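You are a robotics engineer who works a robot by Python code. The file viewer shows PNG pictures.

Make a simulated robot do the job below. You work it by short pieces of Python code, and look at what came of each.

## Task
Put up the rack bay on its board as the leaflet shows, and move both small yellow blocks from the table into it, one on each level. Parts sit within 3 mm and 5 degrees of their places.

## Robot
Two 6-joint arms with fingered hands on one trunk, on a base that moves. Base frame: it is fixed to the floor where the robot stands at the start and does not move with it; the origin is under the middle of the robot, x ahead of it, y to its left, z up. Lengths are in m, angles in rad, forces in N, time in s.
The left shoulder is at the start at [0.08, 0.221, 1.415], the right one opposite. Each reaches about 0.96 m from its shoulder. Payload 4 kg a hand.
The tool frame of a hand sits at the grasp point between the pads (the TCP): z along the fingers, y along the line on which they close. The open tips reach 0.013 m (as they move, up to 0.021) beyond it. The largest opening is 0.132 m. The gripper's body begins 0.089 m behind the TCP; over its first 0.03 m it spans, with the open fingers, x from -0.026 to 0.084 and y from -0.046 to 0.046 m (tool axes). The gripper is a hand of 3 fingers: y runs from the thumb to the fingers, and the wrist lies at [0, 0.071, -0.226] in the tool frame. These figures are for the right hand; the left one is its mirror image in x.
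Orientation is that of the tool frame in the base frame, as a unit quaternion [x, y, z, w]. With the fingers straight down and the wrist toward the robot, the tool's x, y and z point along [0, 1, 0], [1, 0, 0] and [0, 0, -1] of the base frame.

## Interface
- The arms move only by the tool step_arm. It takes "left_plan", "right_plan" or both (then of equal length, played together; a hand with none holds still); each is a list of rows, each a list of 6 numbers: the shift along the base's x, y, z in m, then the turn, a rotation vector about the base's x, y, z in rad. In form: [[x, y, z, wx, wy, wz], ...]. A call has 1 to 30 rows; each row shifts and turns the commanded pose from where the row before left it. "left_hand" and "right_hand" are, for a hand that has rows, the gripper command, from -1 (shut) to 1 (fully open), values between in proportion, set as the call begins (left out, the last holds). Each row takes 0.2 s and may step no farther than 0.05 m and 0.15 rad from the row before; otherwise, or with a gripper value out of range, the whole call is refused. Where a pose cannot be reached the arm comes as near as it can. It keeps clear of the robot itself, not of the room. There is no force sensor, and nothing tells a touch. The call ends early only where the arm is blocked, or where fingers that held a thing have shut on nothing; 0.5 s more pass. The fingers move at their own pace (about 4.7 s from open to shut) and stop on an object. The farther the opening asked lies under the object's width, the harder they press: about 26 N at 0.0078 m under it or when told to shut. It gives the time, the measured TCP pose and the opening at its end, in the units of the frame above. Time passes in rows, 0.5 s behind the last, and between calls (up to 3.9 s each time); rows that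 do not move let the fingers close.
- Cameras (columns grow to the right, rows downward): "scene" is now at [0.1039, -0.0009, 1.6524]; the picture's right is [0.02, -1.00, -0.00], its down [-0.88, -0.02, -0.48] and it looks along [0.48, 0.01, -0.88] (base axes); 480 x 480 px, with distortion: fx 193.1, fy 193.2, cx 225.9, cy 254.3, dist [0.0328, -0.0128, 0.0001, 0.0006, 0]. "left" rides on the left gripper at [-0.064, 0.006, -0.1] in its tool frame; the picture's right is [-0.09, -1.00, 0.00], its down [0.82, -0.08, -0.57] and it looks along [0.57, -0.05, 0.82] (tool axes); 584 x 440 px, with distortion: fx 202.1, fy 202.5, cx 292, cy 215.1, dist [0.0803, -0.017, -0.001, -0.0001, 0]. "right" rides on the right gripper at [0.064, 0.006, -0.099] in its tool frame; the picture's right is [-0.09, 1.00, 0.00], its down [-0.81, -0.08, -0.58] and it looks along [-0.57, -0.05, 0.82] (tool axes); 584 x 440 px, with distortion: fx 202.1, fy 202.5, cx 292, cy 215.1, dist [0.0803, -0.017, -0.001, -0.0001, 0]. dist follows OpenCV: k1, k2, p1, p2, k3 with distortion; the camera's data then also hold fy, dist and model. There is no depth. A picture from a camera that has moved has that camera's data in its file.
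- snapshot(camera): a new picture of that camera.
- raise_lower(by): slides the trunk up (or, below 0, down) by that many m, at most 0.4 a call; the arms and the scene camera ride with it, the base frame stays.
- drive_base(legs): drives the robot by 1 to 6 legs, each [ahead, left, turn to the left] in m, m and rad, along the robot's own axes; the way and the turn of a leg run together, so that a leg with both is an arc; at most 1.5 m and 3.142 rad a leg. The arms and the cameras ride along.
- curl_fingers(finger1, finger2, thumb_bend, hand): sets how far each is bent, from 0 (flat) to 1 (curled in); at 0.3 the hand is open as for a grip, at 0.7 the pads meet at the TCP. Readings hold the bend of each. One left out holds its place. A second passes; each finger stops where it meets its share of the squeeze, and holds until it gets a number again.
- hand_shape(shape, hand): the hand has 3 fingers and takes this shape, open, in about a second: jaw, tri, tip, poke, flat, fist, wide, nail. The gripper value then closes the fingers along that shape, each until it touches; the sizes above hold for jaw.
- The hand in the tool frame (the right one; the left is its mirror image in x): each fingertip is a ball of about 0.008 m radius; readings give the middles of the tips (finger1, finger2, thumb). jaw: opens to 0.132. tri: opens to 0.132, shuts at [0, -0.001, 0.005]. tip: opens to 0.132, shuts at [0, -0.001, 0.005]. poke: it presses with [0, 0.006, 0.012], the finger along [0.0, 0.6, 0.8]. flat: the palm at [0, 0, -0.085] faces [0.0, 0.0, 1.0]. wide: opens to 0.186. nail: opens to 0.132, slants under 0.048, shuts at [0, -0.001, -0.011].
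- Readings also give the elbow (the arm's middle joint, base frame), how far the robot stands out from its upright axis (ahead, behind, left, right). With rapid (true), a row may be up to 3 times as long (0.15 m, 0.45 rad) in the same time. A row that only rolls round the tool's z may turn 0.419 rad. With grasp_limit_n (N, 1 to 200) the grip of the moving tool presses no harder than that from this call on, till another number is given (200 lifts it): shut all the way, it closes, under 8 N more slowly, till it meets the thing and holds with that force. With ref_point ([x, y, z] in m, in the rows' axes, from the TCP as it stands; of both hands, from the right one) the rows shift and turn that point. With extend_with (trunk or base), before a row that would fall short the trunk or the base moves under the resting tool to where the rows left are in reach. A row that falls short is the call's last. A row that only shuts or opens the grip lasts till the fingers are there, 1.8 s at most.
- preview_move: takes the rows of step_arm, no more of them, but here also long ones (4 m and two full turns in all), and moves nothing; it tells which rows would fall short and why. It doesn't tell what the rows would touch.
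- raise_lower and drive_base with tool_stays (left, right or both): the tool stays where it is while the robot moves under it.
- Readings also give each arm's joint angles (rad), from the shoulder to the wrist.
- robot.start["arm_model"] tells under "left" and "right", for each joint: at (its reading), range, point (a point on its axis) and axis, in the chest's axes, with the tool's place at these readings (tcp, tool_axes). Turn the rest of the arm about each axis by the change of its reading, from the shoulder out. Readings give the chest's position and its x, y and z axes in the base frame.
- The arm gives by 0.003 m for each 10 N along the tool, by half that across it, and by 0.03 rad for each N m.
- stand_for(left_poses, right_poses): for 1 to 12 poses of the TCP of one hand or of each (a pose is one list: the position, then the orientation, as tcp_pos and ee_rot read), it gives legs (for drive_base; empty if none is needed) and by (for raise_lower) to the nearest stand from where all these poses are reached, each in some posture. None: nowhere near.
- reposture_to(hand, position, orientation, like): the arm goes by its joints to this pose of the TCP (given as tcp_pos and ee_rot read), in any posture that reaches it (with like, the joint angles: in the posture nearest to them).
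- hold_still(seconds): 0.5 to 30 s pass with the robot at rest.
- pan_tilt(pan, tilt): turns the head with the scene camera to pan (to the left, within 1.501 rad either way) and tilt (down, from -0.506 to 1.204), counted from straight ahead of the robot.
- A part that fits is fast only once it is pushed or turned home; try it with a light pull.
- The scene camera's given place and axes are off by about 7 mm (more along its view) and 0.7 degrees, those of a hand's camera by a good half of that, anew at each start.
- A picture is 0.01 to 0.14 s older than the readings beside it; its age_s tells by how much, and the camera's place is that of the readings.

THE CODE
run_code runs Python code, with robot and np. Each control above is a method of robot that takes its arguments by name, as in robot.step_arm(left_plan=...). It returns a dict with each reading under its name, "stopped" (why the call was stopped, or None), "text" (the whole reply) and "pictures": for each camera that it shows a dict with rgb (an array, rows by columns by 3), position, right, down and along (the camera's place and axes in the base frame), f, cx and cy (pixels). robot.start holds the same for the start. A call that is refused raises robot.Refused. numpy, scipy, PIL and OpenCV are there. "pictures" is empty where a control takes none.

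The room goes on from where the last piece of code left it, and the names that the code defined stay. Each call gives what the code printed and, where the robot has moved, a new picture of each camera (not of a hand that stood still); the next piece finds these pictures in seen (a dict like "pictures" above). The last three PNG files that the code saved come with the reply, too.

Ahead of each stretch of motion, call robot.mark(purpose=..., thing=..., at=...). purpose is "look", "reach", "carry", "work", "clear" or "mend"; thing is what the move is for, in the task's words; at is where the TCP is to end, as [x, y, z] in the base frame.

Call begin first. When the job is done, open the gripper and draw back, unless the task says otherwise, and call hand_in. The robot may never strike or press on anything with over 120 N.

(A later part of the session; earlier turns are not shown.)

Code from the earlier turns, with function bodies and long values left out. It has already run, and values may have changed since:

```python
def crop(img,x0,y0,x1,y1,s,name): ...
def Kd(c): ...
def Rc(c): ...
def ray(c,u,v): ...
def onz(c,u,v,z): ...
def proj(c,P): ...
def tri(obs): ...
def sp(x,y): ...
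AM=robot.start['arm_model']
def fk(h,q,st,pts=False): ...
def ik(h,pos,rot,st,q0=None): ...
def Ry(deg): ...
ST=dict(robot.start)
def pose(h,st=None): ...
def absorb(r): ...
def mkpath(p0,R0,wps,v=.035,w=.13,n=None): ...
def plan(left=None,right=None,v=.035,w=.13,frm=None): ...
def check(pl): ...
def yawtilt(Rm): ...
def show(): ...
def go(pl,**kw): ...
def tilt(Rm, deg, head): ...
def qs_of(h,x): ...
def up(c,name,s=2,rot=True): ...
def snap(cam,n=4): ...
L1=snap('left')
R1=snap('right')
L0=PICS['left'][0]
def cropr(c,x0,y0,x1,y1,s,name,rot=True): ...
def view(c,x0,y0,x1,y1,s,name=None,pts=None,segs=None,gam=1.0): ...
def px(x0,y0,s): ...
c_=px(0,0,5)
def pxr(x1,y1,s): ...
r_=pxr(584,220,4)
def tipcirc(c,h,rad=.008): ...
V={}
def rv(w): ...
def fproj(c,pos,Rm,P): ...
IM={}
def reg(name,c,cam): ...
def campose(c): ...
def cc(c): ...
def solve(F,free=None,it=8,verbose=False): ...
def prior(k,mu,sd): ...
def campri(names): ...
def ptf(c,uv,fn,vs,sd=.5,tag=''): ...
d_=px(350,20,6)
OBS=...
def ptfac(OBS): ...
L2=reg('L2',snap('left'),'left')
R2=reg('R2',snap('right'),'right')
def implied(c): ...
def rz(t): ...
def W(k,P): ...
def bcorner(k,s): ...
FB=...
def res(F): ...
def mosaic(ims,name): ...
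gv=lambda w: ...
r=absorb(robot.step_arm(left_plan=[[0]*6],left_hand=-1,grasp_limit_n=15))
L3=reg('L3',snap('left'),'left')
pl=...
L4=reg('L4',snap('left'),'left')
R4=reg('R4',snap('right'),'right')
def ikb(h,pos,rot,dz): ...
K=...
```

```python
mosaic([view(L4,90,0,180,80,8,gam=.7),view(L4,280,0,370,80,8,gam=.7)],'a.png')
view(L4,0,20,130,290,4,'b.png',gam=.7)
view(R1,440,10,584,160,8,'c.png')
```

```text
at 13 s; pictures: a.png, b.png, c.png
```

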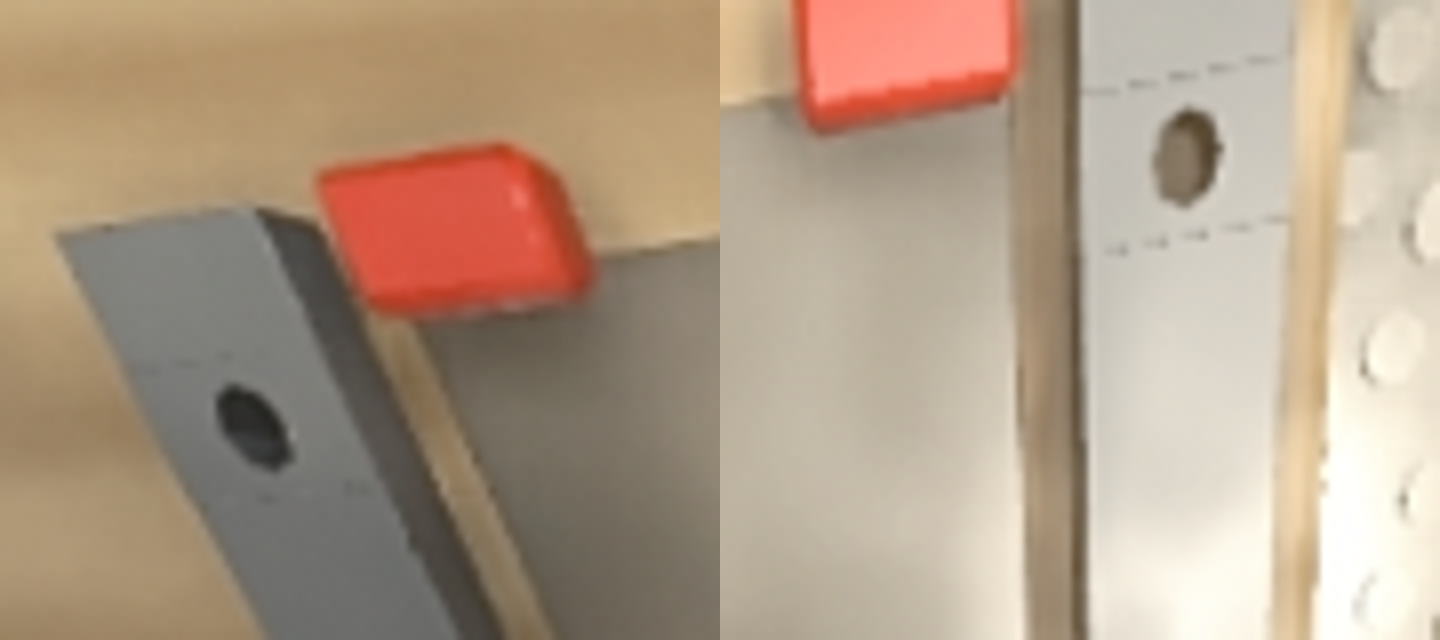

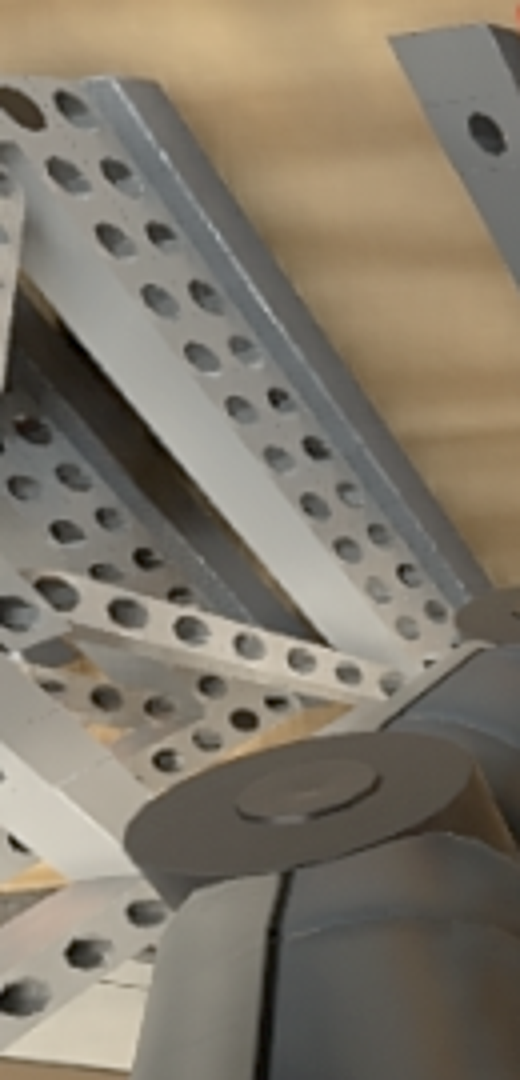

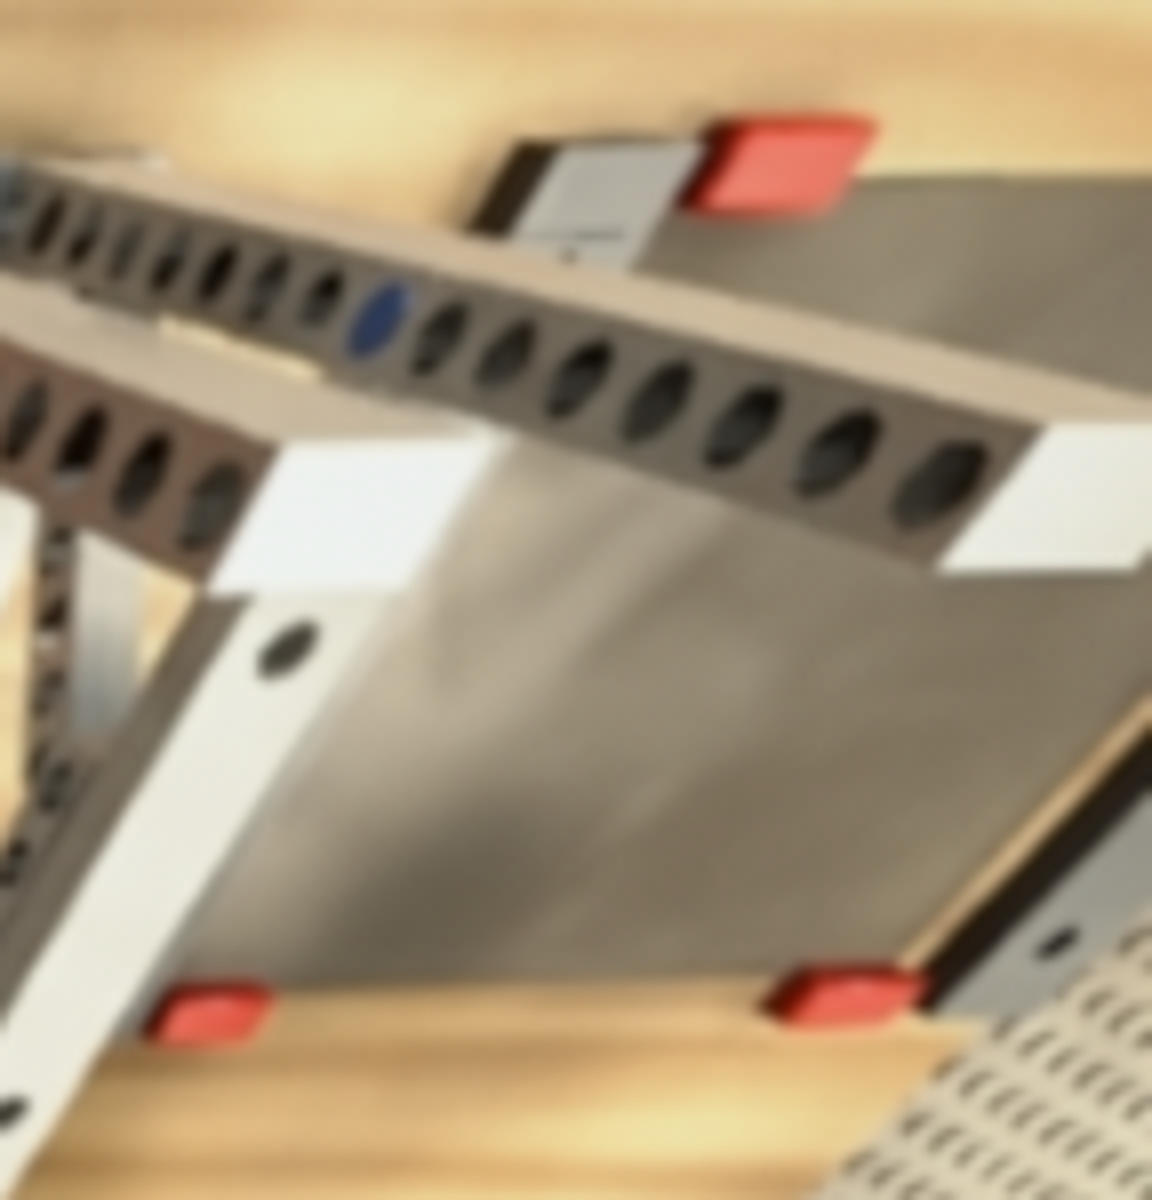

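```python
V['bay']=np.array([.501,-.013,.770,np.radians(19)]);V['hd']=np.array([.04,.068,.052,.007,.007])
def hole(sx,sy): return lambda:W('bay',[sx*V['hd'][0],sy*V['hd'][1],0])
def scorner(sx,sy,o,bot=0): return lambda:W('bay',[sx*V['hd'][2],sy*(V['hd'][1]+o*V['hd'][3]),-bot*V['hd'][4]])
g1=px(90,0,8);g2=px(190,0,8);g3=px(440,10,8)
FH=[ptf(c,uv,fn,['bay','hd'],tag=t) for c,uv,fn,t in [
(L0,d_(261,778),hole(1,1),'h++'),(L0,d_(1206,540),hole(-1,1),'h-+'),(L1,c_(324,119),hole(1,-1),'h+-'),(L2,px(30,150,6)(148,339),hole(1,1),'h++'),
(L4,g1(253,427),hole(-1,-1),'h--'),(L4,g2(1186,157),hole(-1,1),'h-+'),(R1,g3(1057,943),hole(1,1),'h++'),
(L0,d_(146,735),scorner(1,1,-1),'s'),(L0,d_(144,869),scorner(1,1,1),'s'),(L0,d_(1400,408),scorner(-1,1,-1),'s'),(L0,d_(1315,592),scorner(-1,1,1),'s'),(L0,d_(121,713),scorner(1,1,-1,1),'sb'),(L0,d_(1315,398),scorner(-1,1,-1,1),'sb'),
(L1,c_(390,231),scorner(1,-1,1),'s'),(L1,c_(436,178),scorner(1,-1,-1),'s'),
(L4,g1(53,233),scorner(-1,-1,1),'s'),(L4,g1(253,207),scorner(-1,-1,-1),'s'),
(R1,g3(562,145),scorner(-1,-1,1),'s'),(R1,g3(710,142),scorner(-1,-1,-1),'s'),(R1,g3(516,141),scorner(-1,-1,1,1),'sb'),(R1,g3(925,1014),scorner(1,1,-1),'s')]]
for k in('holeFL','sFL'): OBS.pop(k,None)
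OBS['leafBL']=OBS['leafBL'][:3]+[(L3,*px(100,100,4)(787,785)),(L4,*px(80,40,4)(1012,1049))]
F0=ptfac(OBS)
# nominal mounts (tool frame) and the mirrored knuckle hubs
MN={'left':(np.array([-.0647,.0072,-.1004]),rv([-.4617,.5088,-1.6077])),'right':(np.array([.0647,.0072,-.1004]),rv([-.4617,-.5088,1.6077]))}
def mount(h):
    t,Rm=MN[h];m=V['m_'+h];return t+Rm@m[:3],Rm@rv(m[3:])
def toolpose(c):
    p_,R_=campose(c);t,Rm=mount(c['cam']);Rt=R_@Rm.T;return p_-Rt@t,Rt
FM=[]
for k,ul,ur,x in [('hub1',px(30,150,6)(333,396),px(420,150,6)(337,434),.024),('hub2',px(30,150,6)(533,123),px(420,150,6)(173,167),.022),('hub3',px(400,220,6)(280,258),px(80,220,6)(316,272),.013)]:
    t,Rm=mount('left');r=Rm@Rc(L2).T@ray(L2,*ul)[1];V[k]=t+r*(-x-t[0])/r[0]
    FM+=[dict(v=[k,'m_left'],f=lambda k=k,ul=ul:(fproj(L2,*mount('left'),V[k])[0]-ul)/1.,tag=k),dict(v=[k,'m_right'],f=lambda k=k,ur=ur:(fproj(R2,*mount('right'),V[k]*[-1,1,1])[0]-ur)/1.,tag=k),prior(k,V[k].copy(),[.002,1,1])]
def W6(k,P): return V[k][:3]+np.array(P,float)@(rv([V[k][4],V[k][5],0])@rz(V[k][3])).T
def R6(k): return rv([V[k][4],V[k][5],0])@rz(V[k][3])
def blockf(k,c,lst):
    return [ptf(c,uv,(lambda s=s:W6(k,V['bd']*np.array(s))),[k,'bd'],tag=k+str(s)) for uv,s in lst]
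h_=px(80,40,4);i_=px(100,100,4)
V['B1_4']=np.array([.531,.025,.805,np.radians(6.6),0,0]);V['B1_3']=np.r_[V['B1'],0,0]
FB2=blockf('B1_4',L4,[(h_(314,275),(-1,-1,1)),(h_(1338,384),(-1,1,1)),(h_(470,891),(1,-1,1)),(h_(1107,928),(1,1,1)),(h_(484,222),(-1,-1,0)),(h_(1186,305),(-1,1,0))])
FB2+=[ptf(R4,px(400,0,6)(519,1010),lambda:W6('B1_4',V['bd']*[1,-1,0]),['B1_4','bd']),ptf(R4,px(400,0,6)(688,1142),lambda:W6('B1_4',V['bd']*[1,-1,1]),['B1_4','bd'])]
FB2+=blockf('B1_3',L3,[(i_(233,35),(-1,-1,1)),(i_(1259,145),(-1,1,1)),(i_(389,650),(1,-1,1)),(i_(1027,689),(1,1,1))])+[dict(v=['B1','B1_3'],f=lambda:np.r_[(V['B1_3'][2]-V['B1'][2])/.0003,V['B1_3'][4:]/.003],tag='on table')]
j_=px(400,0,6)
FH+=[ptf(R4,uv,fn,['bay','hd'],tag='s') for uv,fn in[(j_(662,169),scorner(-1,-1,1)),(j_(773,166),scorner(-1,-1,-1)),(j_(628,165),scorner(-1,-1,1,1))]]
ALL=lambda:F0+FB+FH+FM+FB2+FX+campri([k for k in IM if k[0]!='S'])
FX=[]
sd=solve(ALL(),it=20)
def rep(*ks):
    for k in ks: print(k,V[k],'+-',sd.get(k), np.degrees(V[k][3:]).round(2) if len(V[k]) in(4,6) else '')
rep('m_left','m_right','bay','hd','bd','B1','B1_3','B1_4',*[k for k in sd if k[:2]=='n_'])
res(FH+FB2+FM)
print(toolpose(L4)[0],pose('left')[0])
def inbay(P): return (np.array(P)-V['bay'][:3])@rz(V['bay'][3])
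zb=V['bay'][2]-V['hd'][4]
print('stops',inbay(onz(cc(L4),*g2(820,135),zb)),inbay(onz(cc(L4),*g2(1000,101),zb)),inbay(onz(cc(L4),*g1(592,296),zb)),inbay(onz(cc(L0),*d_(1275,355),zb)),inbay(onz(cc(L0),*d_(168,400),zb)),inbay(onz(cc(L4),*g2(1020,400),zb)),inbay(onz(cc(L4),*g1(555,638),zb)))
```

```text
m_left [ 0.0035  0.002   0.0024  0.0008  0.0073 -0.0004] +- [0.0006 0.0013 0.0015 0.0019 0.0021 0.0019] [ 0.05  0.42 -0.02]
m_right [-0.0006  0.0007 -0.0004  0.007  -0.0006 -0.0059] +- [0.0007 0.0013 0.0015 0.0032 0.0024 0.0022] [ 0.4  -0.03 -0.34]
bay [ 0.502  -0.0125  0.7699  0.3387] +- [0.0007 0.0005 0.0019 0.0026] [19.41]
hd [0.04   0.0678 0.0517 0.0077 0.0074] +- [0.0002 0.0003 0.0002 0.0001 0.0003] 
bd [0.0434 0.0516 0.0459] +- [0.0002 0.0002 0.0004] 
B1 [ 0.653   0.2415  0.7494 -0.9698] +- [0.0006 0.0007 0.002  0.003 ] [-55.57]
B1_3 [ 0.6515  0.2409  0.7495 -0.9705  0.0003 -0.0006] +- [0.0008 0.0009 0.002  0.0036 0.0027 0.0027] [-55.6    0.02  -0.04]
B1_4 [ 0.53    0.0242  0.8045  0.1141 -0.002  -0.0041] +- [0.0007 0.0005 0.002  0.0033 0.0051 0.004 ] [ 6.54 -0.12 -0.23]
n_L0 [ 0.      0.0004  0.0003 -0.0001  0.0016  0.0011] +- [0.0007 0.0007 0.0005 0.0018 0.0017 0.0014] [-0.01  0.09  0.06]
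n_L1 [ 0.0006  0.0003 -0.0002 -0.0002 -0.0013 -0.0012] +- [0.0006 0.0006 0.0005 0.0016 0.0017 0.0013] [-0.01 -0.07 -0.07]
n_L2 [-0.0006 -0.0004  0.0002  0.0004  0.0004  0.0012] +- [0.0006 0.0006 0.0005 0.0017 0.0017 0.0015] [0.02 0.02 0.07]
n_L3 [ 0.0007  0.0001  0.0002 -0.0005 -0.0007  0.0007] +- [0.0007 0.0007 0.0005 0.0018 0.0018 0.0019] [-0.03 -0.04  0.04]
n_L4 [-0.0003 -0.0001  0.0002 -0.0011  0.0013 -0.001 ] +- [0.0005 0.0006 0.0005 0.0018 0.0017 0.0015] [-0.06  0.08 -0.05]
n_R1 [-0.0002 -0.0001 -0.0003 -0.0005  0.      0.001 ] +- [0.0006 0.0007 0.0006 0.0017 0.0018 0.0018] [-0.03  0.    0.06]
n_R2 [0. 0. 0. 0. 0. 0.] +- [0.0008 0.0008 0.0008 0.002  0.002  0.002 ] [0. 0. 0.]
n_R4 [-0.0003 -0.0001 -0.0003 -0.001   0.0009 -0.0004] +- [0.0006 0.0007 0.0007 0.0017 0.0018 0.0018] [-0.06  0.05 -0.02]
L0 h++[ 0.1 -0.2]; L0 h-+[-0.4  0.1]; L1 h+-[0.3 0.2]; L2 h++[ 0.2 -0.2]; L4 h--[0.2 0.1]; L4 h-+[ 0.1 -0.1]; R1 h++[-0.4 -0.1]; L0 s[-0.2 -0.3]; L0 s[0.1 0.7]; L0 s[ 0.8 -0.5]; L0 s[-0.1  0.2]; L0 sb[0.2 0.1]; L0 sb[-0.3  0. ]; L1 s[-0.3 -0.1]; L1 s[-0.2 -0.2]; L4 s[-0.1  0.1]; L4 s[-0.1 -0. ]; R1 s[0.2 0.1]; R1 s[-0.9  0.1]; R1 sb[ 0.2 -0.4]; R1 s[0.3 0.5]; R4 s[0.5 0.1]; R4 s[-0.6  0.2]; R4 s[ 0.4 -0.2]; L4 B1_4(-1, -1, 1)[-0.1 -0.4]; L4 B1_4(-1, 1, 1)[ 0.3 -0.1]; L4 B1_4(1, -1, 1)[0.3 0.1]; L4 B1_4(1, 1, 1)[-0.5 -0.2]; L4 B1_4(-1, -1, 0)[-0.2  1. ]; L4 B1_4(-1, 1, 0)[0.3 0.2]; R4 [-1.  -1.4]; R4 [0.3 0.4]; L3 B1_3(-1, -1, 1)[-0.  -0.2]; L3 B1_3(-1, 1, 1)[ 0. -0.]; L3 B1_3(1, -1, 1)[0.4 0.4]; L3 B1_3(1, 1, 1)[-0.5 -0.1]; on table[ 0.1  0.1 -0.1]; hub1[-0.2 -0.1]; hub1[-0.2  0.1]; prior hub1[0.2 0.  0. ]; hub2[ 0.3 -0. ]; hub2[0.3 0. ]; prior hub2[-0.2 -0.  -0. ]; hub3[-0. -0.]; hub3[-0.  0.]; prior hub3[ 0. -0.  0.]
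[0.5305 0.0254 0.841 ] [0.5308 0.0253 0.841 ]
stops [-0.0456  0.0411 -0.0074] [-0.0456  0.055  -0.0074] [-0.0457 -0.0413 -0.0074] [-0.0468  0.0554 -0.0074] [ 0.0475  0.0326 -0.0074] [-0.0286  0.0557 -0.0074] [-0.0253 -0.0558 -0.0074]
at 13 s; pictures: none, as the robot has not moved
```

```python
def safe_go(pl,**kw):
    t=robot.preview_move(**{h+'_plan':x[0] for h,x in pl.items()})['text']
    if 'every row is in reach' not in t: raise RuntimeError(t)
    r=go(pl,**kw)
    for l in r['text'].split('\n'):
        if 'reach' in l or 'block' in l or 'nothing' in l: print('!!',l)
    return r
def rel(k,c):
    tp,tR=toolpose(c);return tR.T@(V[k][:3]-tp),tR.T@R6(k)
def tcp_for(rl,P,Rm):
    tR=Rm@rl[1].T;return np.array(P)-tR@rl[0],tR
rlB=rel('B1_4',L4);print(rlB)
absorb(robot.raise_lower(by=.05,tool_stays='both'));show()
tp,tR=tcp_for(rlB,W('bay',[0,0,-.0075]),rz(V['bay'][3]));print(tp,yawtilt(tR))
safe_go(plan(left=[(tp+[.003,.004,.028],tR),(tp+[0,0,.011],tR)],v=.022))
L5=reg('L5',snap('left'),'left');R5=reg('R5',snap('right'),'right');print(implied(L5),implied(R5))
view(L5,120,60,460,180,5,'a.png',gam=.8);view(R5,440,10,584,160,8,'b.png')
```

```text
(array([-0.0006,  0.0012,  0.0365]), array([[ 1.    , -0.0013, -0.0026],
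       [-0.0013, -1.    , -0.0026],
       [-0.0026,  0.0026, -1.    ]]))
left [0.53   0.0259 0.8406] (np.float64(-83.35), array([0.1 , 0.24])) 0.1005 [0.4, 0.4, 0.4]
right [ 0.5994 -0.2707  0.9398] (np.float64(114.99), array([10.54,  5.14])) 0.1321 [0.3, 0.3, 0.3]
t 13.9 stopped None chest [0.0037, -0.0011, 1.4653]
[ 0.5023 -0.0113  0.7989] (np.float64(-70.67), array([-0.19,  0.09]))
left [ 0.502  -0.0117  0.8105] (np.float64(-70.55), array([ 0.25, -0.07])) 0.1005 [0.4, 0.4, 0.4]
right [ 0.5994 -0.2707  0.9404] (np.float64(114.99), array([10.65,  5.16])) 0.1321 [0.3, 0.3, 0.3]
t 15.2 stopped None chest [0.0038, -0.0013, 1.4652]
(array([-0.0654,  0.0068, -0.0999]), array([-0.4614,  0.5071, -1.6057]), array([-0.0032,  0.0002,  0.0023])) (array([ 0.0639,  0.0064, -0.1004]), array([-0.4625, -0.5103,  1.6076]), array([-0.0032,  0.0023,  0.0027]))
at 15 s; pictures: scene, left, a.png, b.png
```

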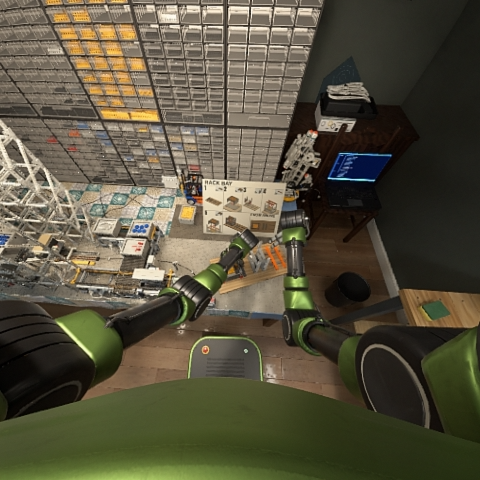

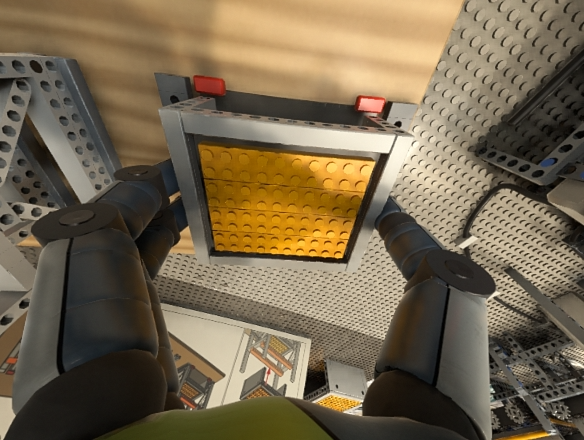

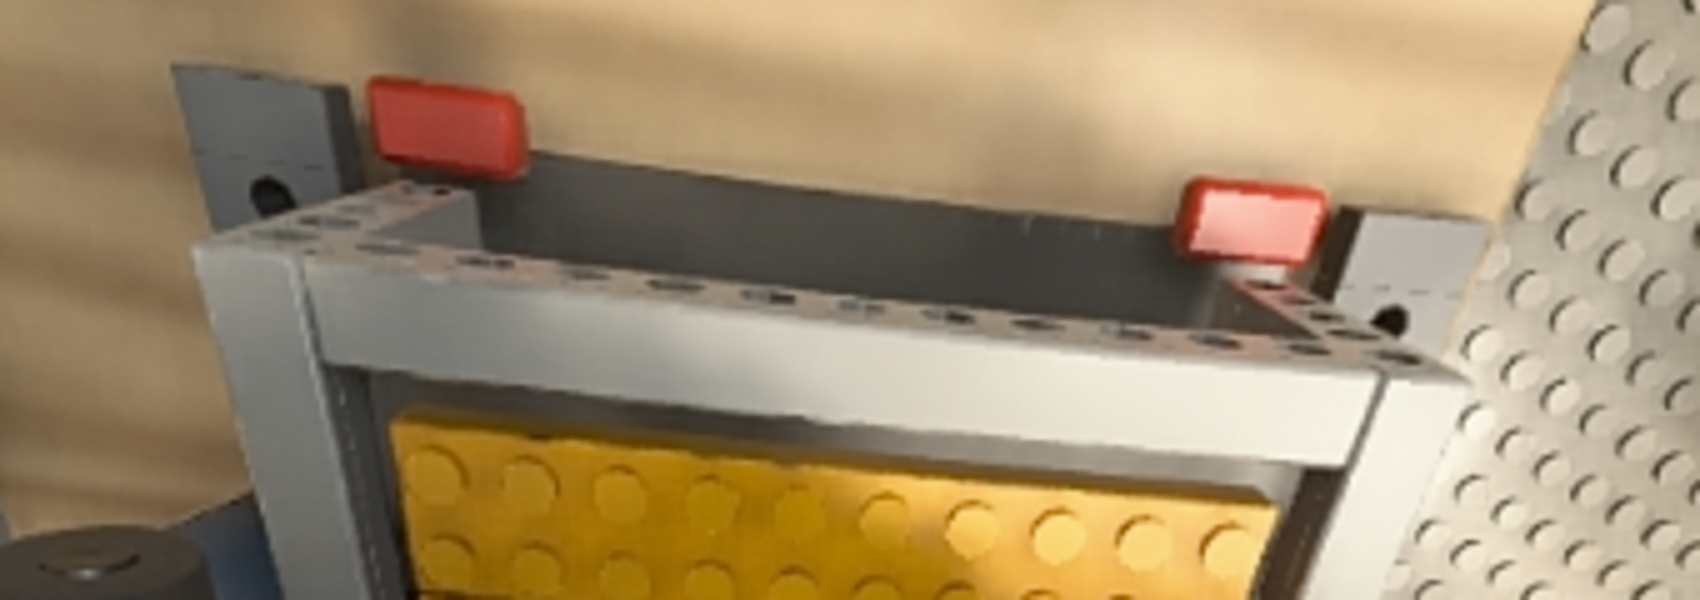

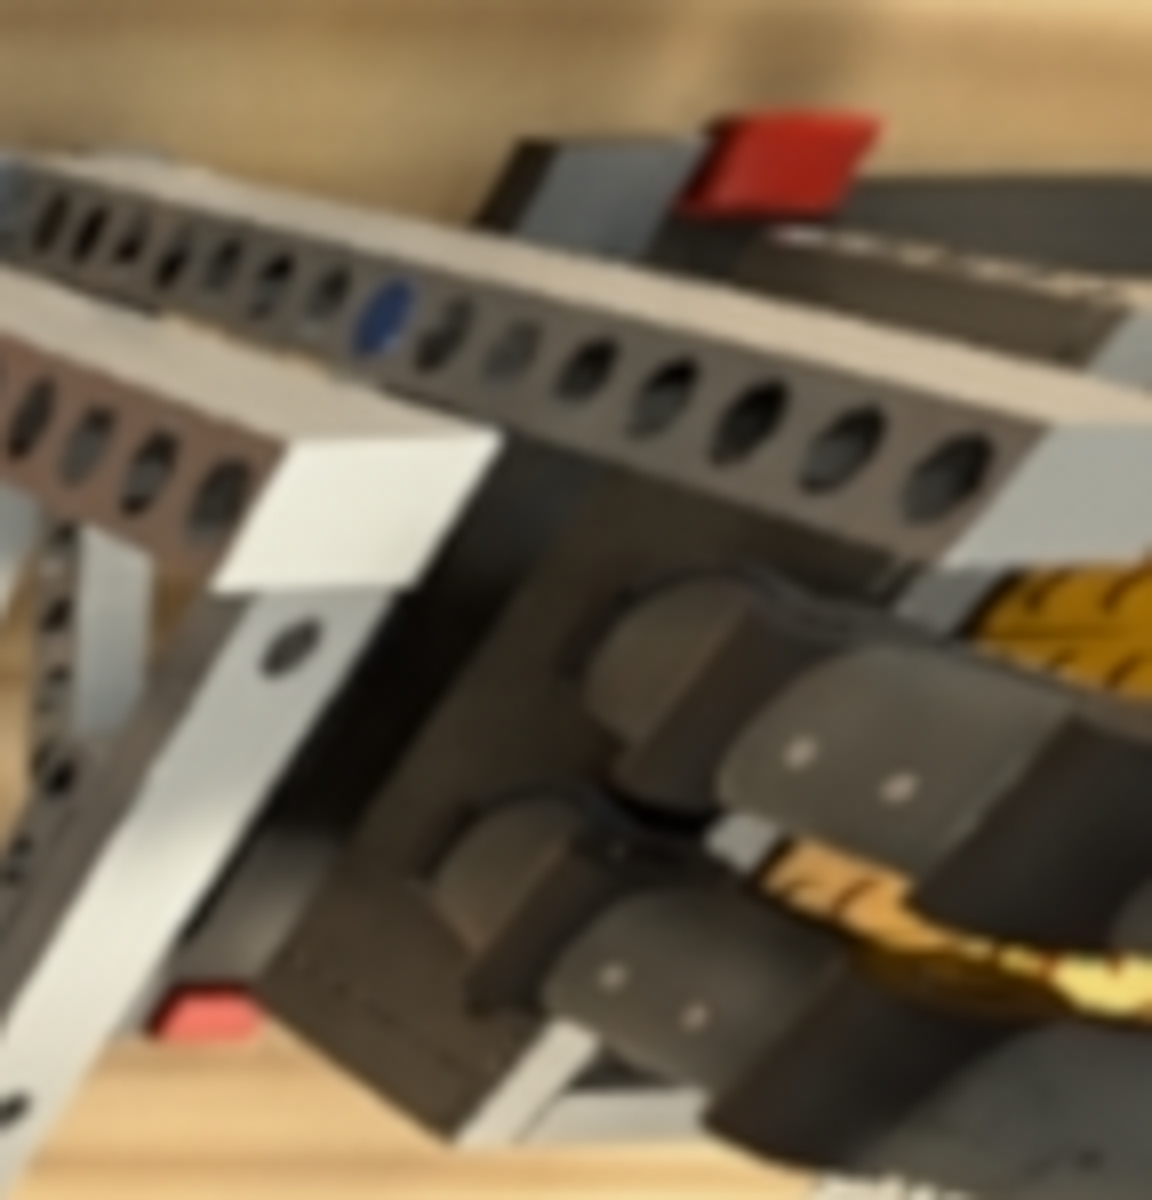

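```python
k_=px(120,60,5)
FH+=[ptf(c,uv,fn,['bay','hd'],tag='s') for c,uv,fn in[(L5,k_(170,63),scorner(-1,-1,1)),(L5,k_(322,85),scorner(-1,-1,-1)),(L5,k_(1366,207),scorner(-1,1,-1)),(L5,k_(1491,220),scorner(-1,1,1)),(L5,k_(271,198),hole(-1,-1)),(L5,k_(1388,324),hole(-1,1)),(L5,k_(1343,205),scorner(-1,1,-1,1)),(L5,k_(349,85),scorner(-1,-1,-1,1)),
 (R5,g3(564,145),scorner(-1,-1,1)),(R5,g3(521,139),scorner(-1,-1,1,1))]]
V['B1_5']=np.array([.502,-.012,.774,np.radians(19.4),0,0])
def samegrip(k1,c1,k2,c2,sp=.0002,sr=.002):
    def f():
        a1,b1=rel(k1,c1);a2,b2=rel(k2,c2);M=b1@b2.T
        return np.r_[(a1-a2)/sp,np.array([M[2,1]-M[1,2],M[0,2]-M[2,0],M[1,0]-M[0,1]])/2/sr]
    return dict(v=[k1,k2,'n_'+c1['name'],'n_'+c2['name'],'m_'+c1['cam']],f=f,tag='grip')
N=blockf('B1_5',L5,[(k_(192,246),(-1,-1,1)),(k_(1472,383),(-1,1,1)),(k_(404,179),(-1,-1,0)),(k_(1284,281),(-1,1,0))])+blockf('B1_5',R5,[(g3(248,992),(1,-1,0)),(g3(454,1146),(1,-1,1)),(g3(1132,310),(-1,-1,1))])+[samegrip('B1_4',L4,'B1_5',L5)]
FB2+=N
sd=solve(ALL(),it=10);rep('bay','hd','bd','B1_5','n_L5','n_R5');res(N+FH[-10:]);print(inbay(V['B1_5'][:3]))
```

```text
bay [ 0.502  -0.0127  0.7697  0.3394] +- [0.0006 0.0005 0.0019 0.0024] [19.45]
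hd [0.0401 0.0678 0.0517 0.0077 0.0073] +- [0.0002 0.0002 0.0002 0.0001 0.0002] 
bd [0.0435 0.0516 0.0459] +- [0.0001 0.0002 0.0003] 
B1_5 [ 0.5012 -0.0127  0.7738  0.3394 -0.003  -0.003 ] +- [0.0007 0.0005 0.002  0.0028 0.004  0.0036] [19.44 -0.17 -0.17]
n_L5 [0.0001 0.0003 0.0004 0.0006 0.     0.0002] +- [0.0005 0.0005 0.0004 0.0018 0.0018 0.0015] [0.04 0.   0.01]
n_R5 [-0.0008  0.     -0.     -0.0004  0.0014  0.0007] +- [0.0006 0.0007 0.0007 0.0017 0.0018 0.0018] [-0.02  0.08  0.04]
L5 B1_5(-1, -1, 1)[-0.1 -0.3]; L5 B1_5(-1, 1, 1)[ 0.2 -0.2]; L5 B1_5(-1, -1, 0)[-0.   0.7]; L5 B1_5(-1, 1, 0)[0.  0.2]; R5 B1_5(1, -1, 0)[-0.5 -0.1]; R5 B1_5(1, -1, 1)[ 0.1 -0.5]; R5 B1_5(-1, -1, 1)[0.2 0.2]; grip[-0.2 -0.1 -0.1 -0.   0.2  0. ]; L5 s[ 0.1 -0.1]; L5 s[-0.3  0.1]; L5 s[-0.1  0.6]; L5 s[0.6 0.1]; L5 s[0.8 0.2]; L5 s[-0.1 -0.1]; L5 s[-0.3 -0.5]; L5 s[-0.4 -0.3]; R5 s[0.2 0.1]; R5 s[-0.1 -0.1]
[-0.0007  0.0003  0.0041]
at 15 s; pictures: none, as the robot has not moved
```

```python
r=absorb(robot.step_arm(left_plan=[[.0008,0,-.004,0,0,0],[0,0,-.005,0,0,0],[0,0,-.0028,0,0,0]]));show()
L6=reg('L6',snap('left'),'left')
robot.mark(purpose='clear',thing='small yellow block on the lower level',at=[.58,.19,.84])
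r=absorb(robot.step_arm(left_plan=[[0]*6],left_hand=gv(.120)));show()
L7=reg('L7',snap('left'),'left');R7=reg('R7',snap('right'),'right')
view(L6,120,60,460,180,5,'a.png',gam=.8);view(L7,120,60,460,290,5,'b.png',gam=.8);view(R7,350,10,584,220,6,'c.png')
```

```text
left [ 0.503  -0.0114  0.7994] (np.float64(-70.55), array([ 0.25, -0.07])) 0.1002 [0.4, 0.4, 0.4]
right [ 0.5971 -0.2694  0.9407] (np.float64(114.99), array([10.65,  5.16])) 0.1321 [0.3, 0.3, 0.3]
t 16.3 stopped None chest [0.002, -0.0022, 1.4643]
left [ 0.5042 -0.0126  0.7976] (np.float64(-70.55), array([ 0.25, -0.07])) 0.1204 [0.34, 0.34, 0.34]
right [ 0.5974 -0.2695  0.9406] (np.float64(114.99), array([10.65,  5.16])) 0.1321 [0.3, 0.3, 0.3]
t 17.4 stopped None chest [0.0025, -0.0024, 1.4642]
at 17 s; pictures: scene, left, a.png, b.png, c.png
```

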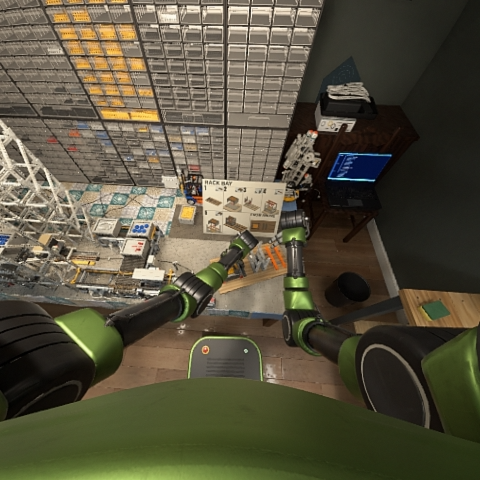

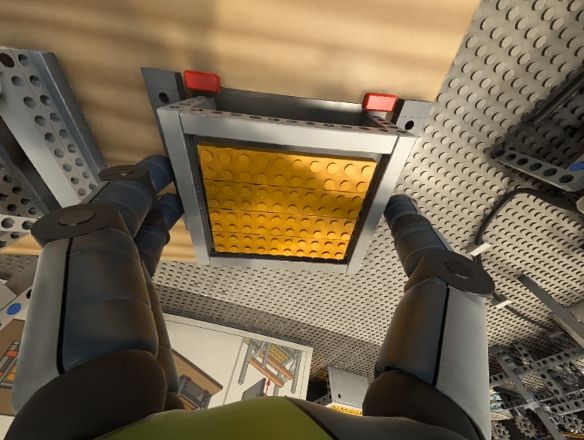

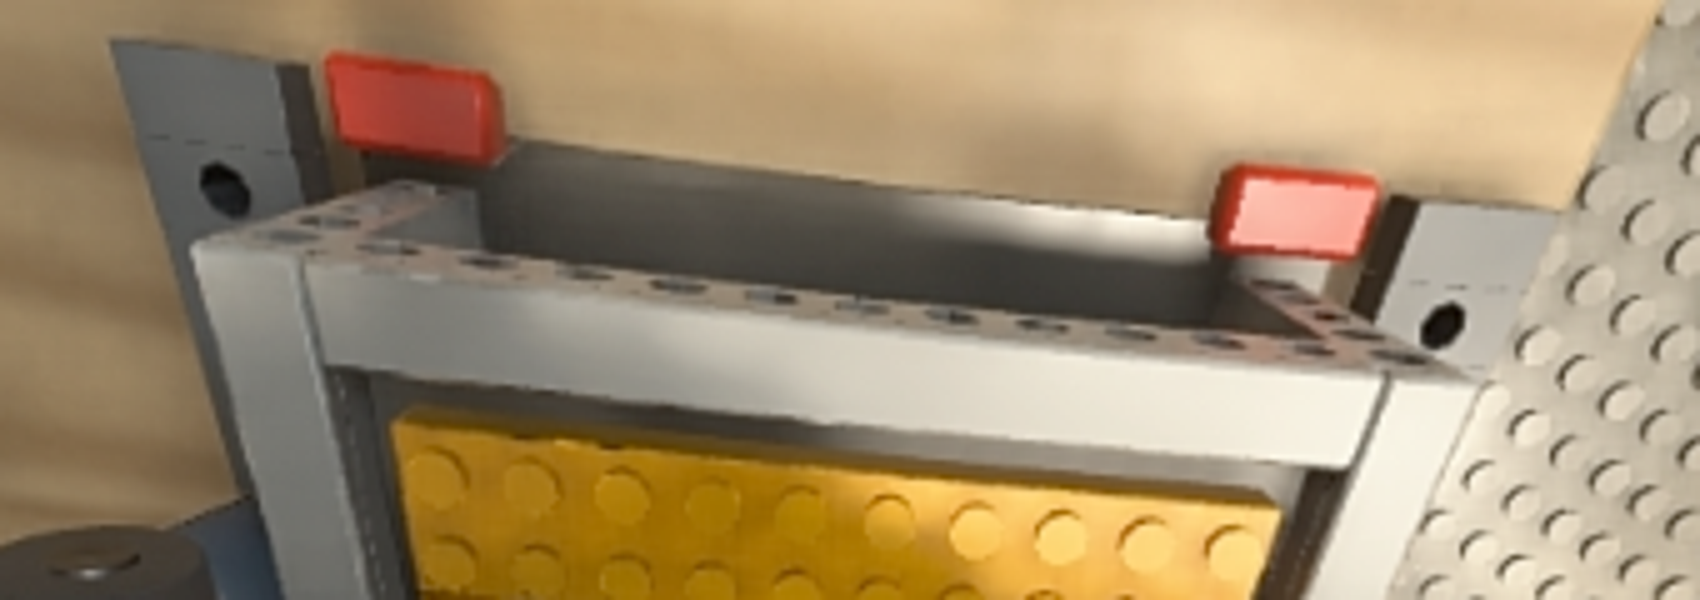

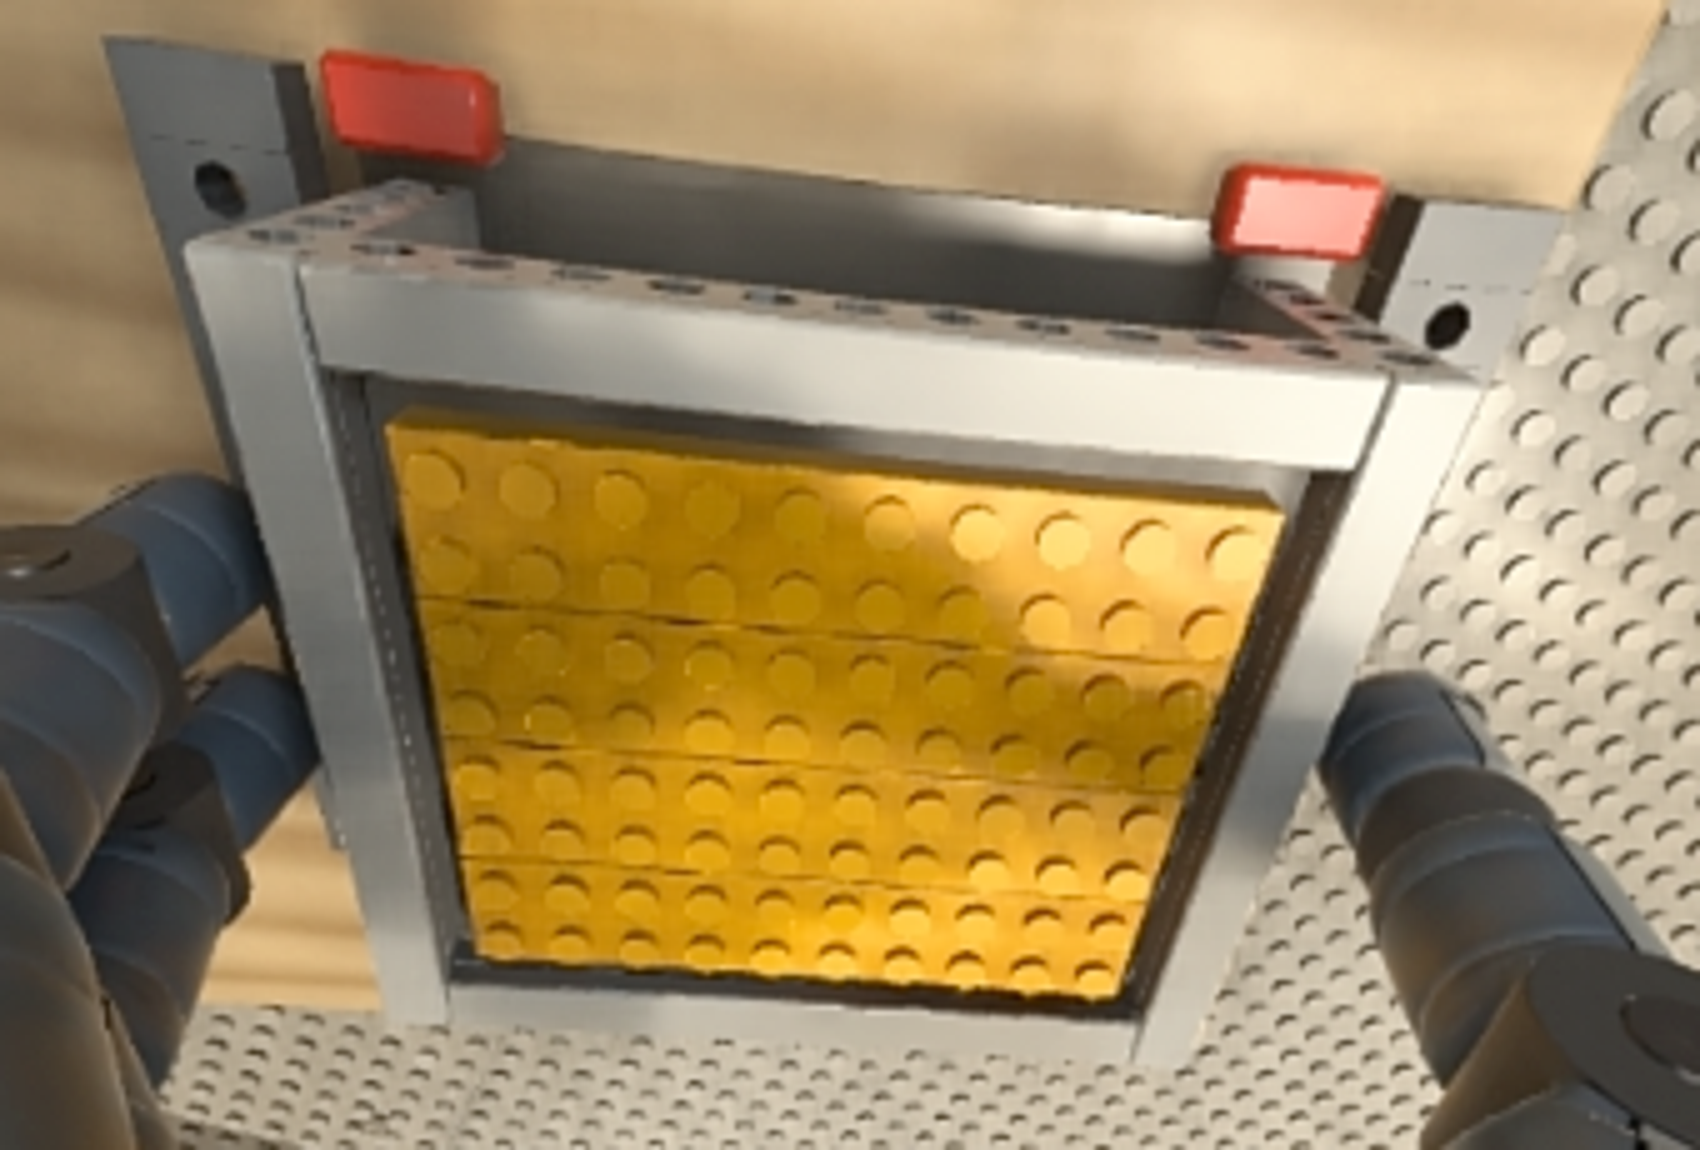

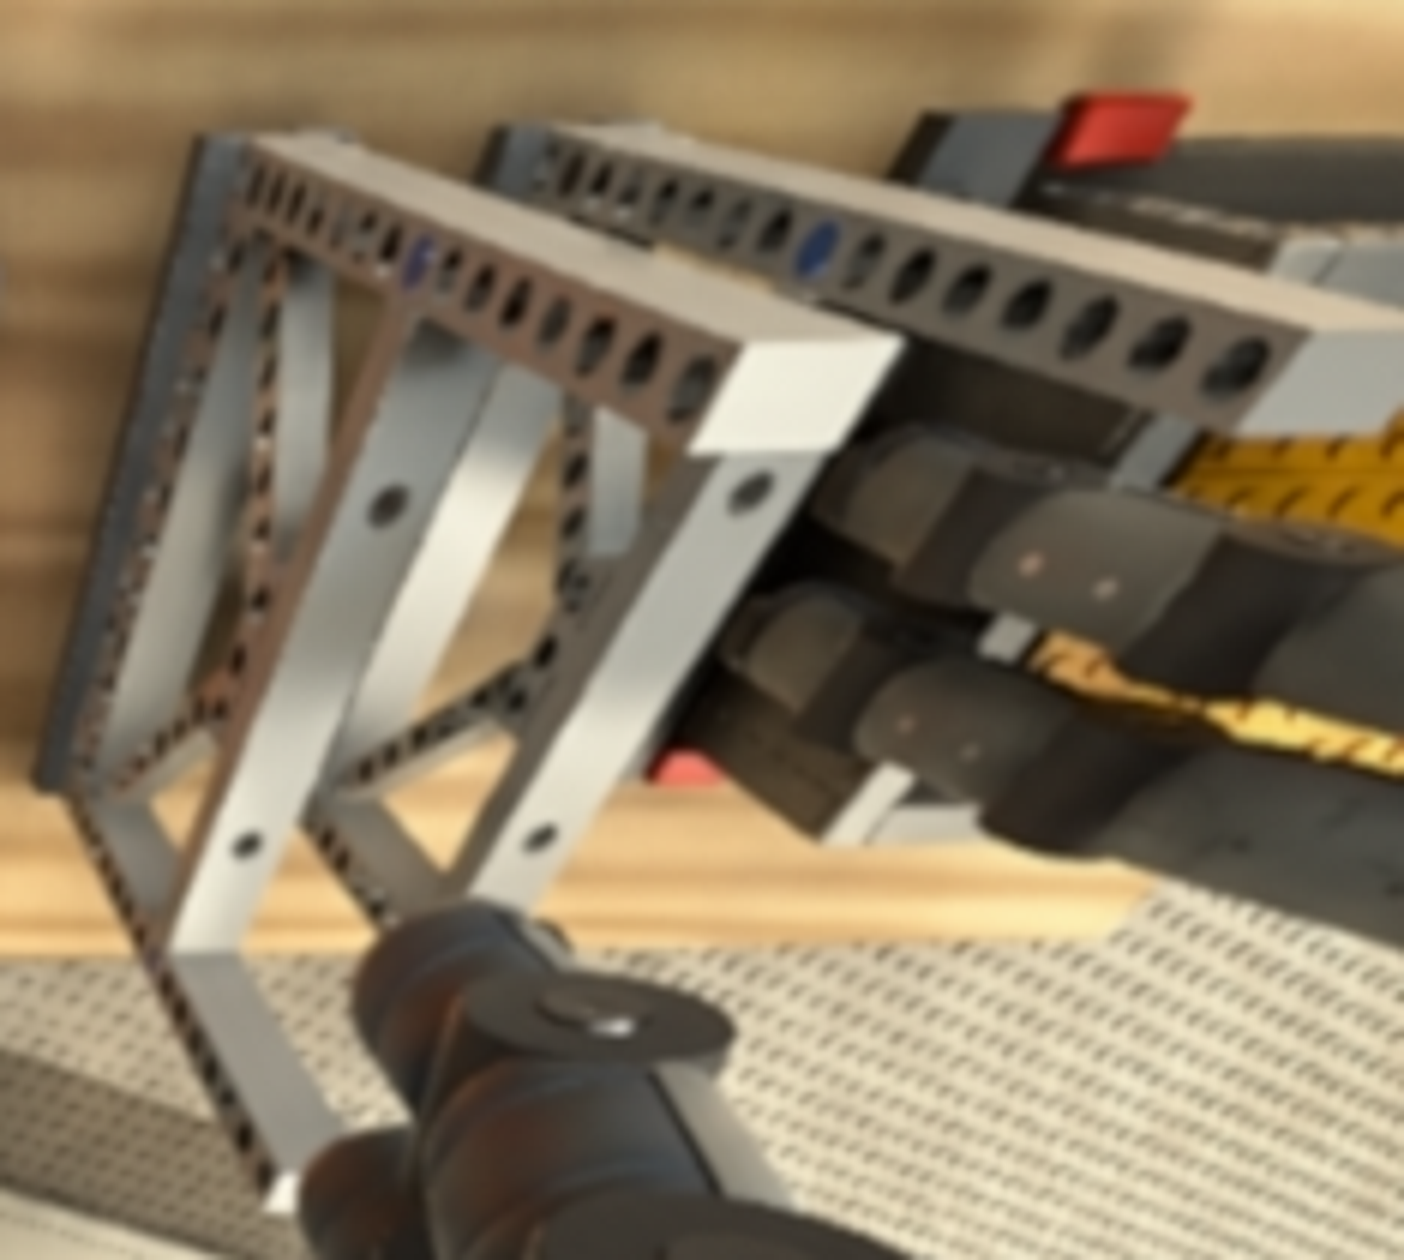

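```python
l_=px(350,10,6)
FH+=[ptf(c,uv,fn,['bay','hd'],tag='s') for c,uv,fn in[(L7,k_(104,37),scorner(-1,-1,1)),(L7,k_(271,61),scorner(-1,-1,-1)),(L7,k_(1426,197),scorner(-1,1,-1)),(L7,k_(1564,212),scorner(-1,1,1)),(L7,k_(220,189),hole(-1,-1)),(L7,k_(1447,326),hole(-1,1)),(L7,k_(1395,194),scorner(-1,1,-1,1)),(L7,k_(304,63),scorner(-1,-1,-1,1)),
 (R7,l_(957,116),scorner(-1,-1,1)),(R7,l_(924,112),scorner(-1,-1,1,1))]]
V['B1_f']=np.array([.502,-.012,.762,np.radians(19.4),0,0])
N=blockf('B1_f',L7,[(k_(184,245),(-1,-1,1)),(k_(1483,385),(-1,1,1)),(k_(401,178),(-1,-1,0)),(k_(1289,281),(-1,1,0)),(k_(385,1018),(1,-1,1)),(k_(1190,1066),(1,1,1))])+blockf('B1_f',R7,[(l_(821,844),(1,-1,1)),(l_(1288,246),(-1,-1,1))])
FB2+=N
OBS['FL'].append((R7,*l_(1108,934)));F0=ptfac(OBS)
V['fd']=np.array([.052,.005,.008,.128,.072,.024])  # half width, half thick, post width, post height, crossbar top, hole x
def fpt(k,kind,sx,sy=0):
    def f():
        fw,ft,pw,fh,ch,cx=V['fd']
        P={'hole':[sx*cx,0,ch],'top':[sx*fw,sy*ft,fh],'topin':[sx*(fw-pw),sy*ft,fh],'junc':[sx*(fw-pw),sy*ft,ch],'bot':[sx*fw,sy*ft,0]}[kind]
        return W6(k,P)
    return f
def framef(k,c,T,lst,sd=.5): return [ptf(c,T(*uv),fpt(k,*s),[k,'fd'],sd=sd,tag=k+str(s)) for uv,s in lst]
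V['F1']=np.r_[W('bay',[0,-.131,0]),V['bay'][3],0,0];V['F2']=np.r_[W('bay',[0,-.176,0]),V['bay'][3],0,0]
FF=framef('F2',R7,l_,[((387,505),('hole',-1)),((246,845),('hole',1)),((744,343),('top',-1,-1)),((905,337),('top',-1,1)),((690,454),('topin',-1,-1)),((833,450),('topin',-1,1)),((168,950),('junc',1,-1)),((238,951),('junc',1,1)),((265,1212),('top',1,-1)),((281,1176),('topin',1,-1)),((243,137),('bot',-1,-1))])
FF+=framef('F1',R7,l_,[((750,492),('hole',-1)),((540,837),('hole',1)),((1314,330),('top',-1,-1)),((1235,435),('topin',-1,-1)),((548,126),('bot',-1,-1))])
FF+=framef('F1',L4,px(0,20,4),[((84,78),('bot',-1,1))],sd=1)+framef('F1',L1,c_,[((250,372),('bot',1,1))],sd=1.5)
def upright(k,s=.004): return dict(v=[k],f=lambda:V[k][4:]/s,tag='upright')
FF+=[upright('F1'),upright('F2'),dict(v=['F1','F2'],f=lambda:(V['F1'][2:3]-V['F2'][2:3])/.0002,tag='samez')]
FX=FF
sd=solve(ALL(),it=10);rep('bay','hd','bd','B1_f','fd','F1','F2','n_L7','n_R7');res(N+FF);print(inbay(V['B1_f'][:3]),inbay(V['F1'][:3]),inbay(V['F2'][:3]))
mosaic([view(L7,0,30,130,350,4,gam=.7),view(L2,0,160,100,440,4,gam=.7)],'a.png')
```

```text
bay [ 0.502  -0.0129  0.77    0.3413] +- [0.0006 0.0004 0.0018 0.0021] [19.56]
hd [0.0401 0.0678 0.0518 0.0077 0.0074] +- [0.0002 0.0002 0.0002 0.0001 0.0002] 
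bd [0.0435 0.0516 0.046 ] +- [0.0001 0.0002 0.0003] 
B1_f [ 0.5032 -0.0127  0.7629  0.3409 -0.0022  0.0017] +- [0.0006 0.0004 0.0019 0.0028 0.0043 0.0039] [19.53 -0.13  0.1 ]
fd [0.0519 0.0063 0.0076 0.1294 0.0726 0.024 ] +- [0.0003 0.0001 0.0001 0.0009 0.0009 0.0002] [7.41 4.16 1.38]
F1 [ 0.5452 -0.1355  0.7691  0.339   0.0011  0.0023] +- [0.0007 0.0007 0.0019 0.0078 0.0034 0.0026] [19.42  0.06  0.13]
F2 [ 0.5606 -0.1791  0.7692  0.3362  0.0017  0.0016] +- [0.0007 0.0007 0.0019 0.0042 0.0031 0.0026] [19.26  0.09  0.09]
n_L7 [ 0.0003 -0.0012  0.001  -0.0011  0.0005 -0.0008] +- [0.0004 0.0005 0.0004 0.0018 0.0018 0.0013] [-0.06  0.03 -0.05]
n_R7 [-0.0008  0.0003 -0.0003 -0.0007 -0.0003 -0.0006] +- [0.0006 0.0006 0.0007 0.0016 0.0017 0.0016] [-0.04 -0.02 -0.04]
L7 B1_f(-1, -1, 1)[-0.2 -0.1]; L7 B1_f(-1, 1, 1)[ 0.1 -0.1]; L7 B1_f(-1, -1, 0)[-0.   0.5]; L7 B1_f(-1, 1, 0)[0.3 0.1]; L7 B1_f(1, -1, 1)[0.4 0.2]; L7 B1_f(1, 1, 1)[-1.3 -0.2]; R7 B1_f(1, -1, 1)[ 0.3 -0.4]; R7 B1_f(-1, -1, 1)[-0.1 -0.2]; R7 F2('hole', -1)[ 0.  -0.1]; R7 F2('hole', 1)[ 0.  -0.1]; R7 F2('top', -1, -1)[0.6 0.3]; R7 F2('top', -1, 1)[-0.3  0.4]; R7 F2('topin', -1, -1)[-0.5 -0.3]; R7 F2('topin', -1, 1)[ 0.3 -0.4]; R7 F2('junc', 1, -1)[-0.3  0.3]; R7 F2('junc', 1, 1)[ 0.1 -0. ]; R7 F2('top', 1, -1)[-0.3 -0.1]; R7 F2('topin', 1, -1)[ 0.4 -0.3]; R7 F2('bot', -1, -1)[-0.2  0.1]; R7 F1('hole', -1)[-0.  -0.1]; R7 F1('hole', 1)[0. 0.]; R7 F1('top', -1, -1)[ 0.6 -0.2]; R7 F1('topin', -1, -1)[-0.5  0.1]; R7 F1('bot', -1, -1)[-0.1  0.2]; L4 F1('bot', -1, 1)[-0.2 -0.1]; L1 F1('bot', 1, 1)[0.6 0.2]; upright[0.1 0.3]; upright[0.2 0.2]; samez[-0.1]
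[ 0.0012 -0.0002 -0.0071] [-0.0004 -0.13   -0.0008] [-0.0005 -0.1762 -0.0008]
at 17 s; pictures: a.png
```

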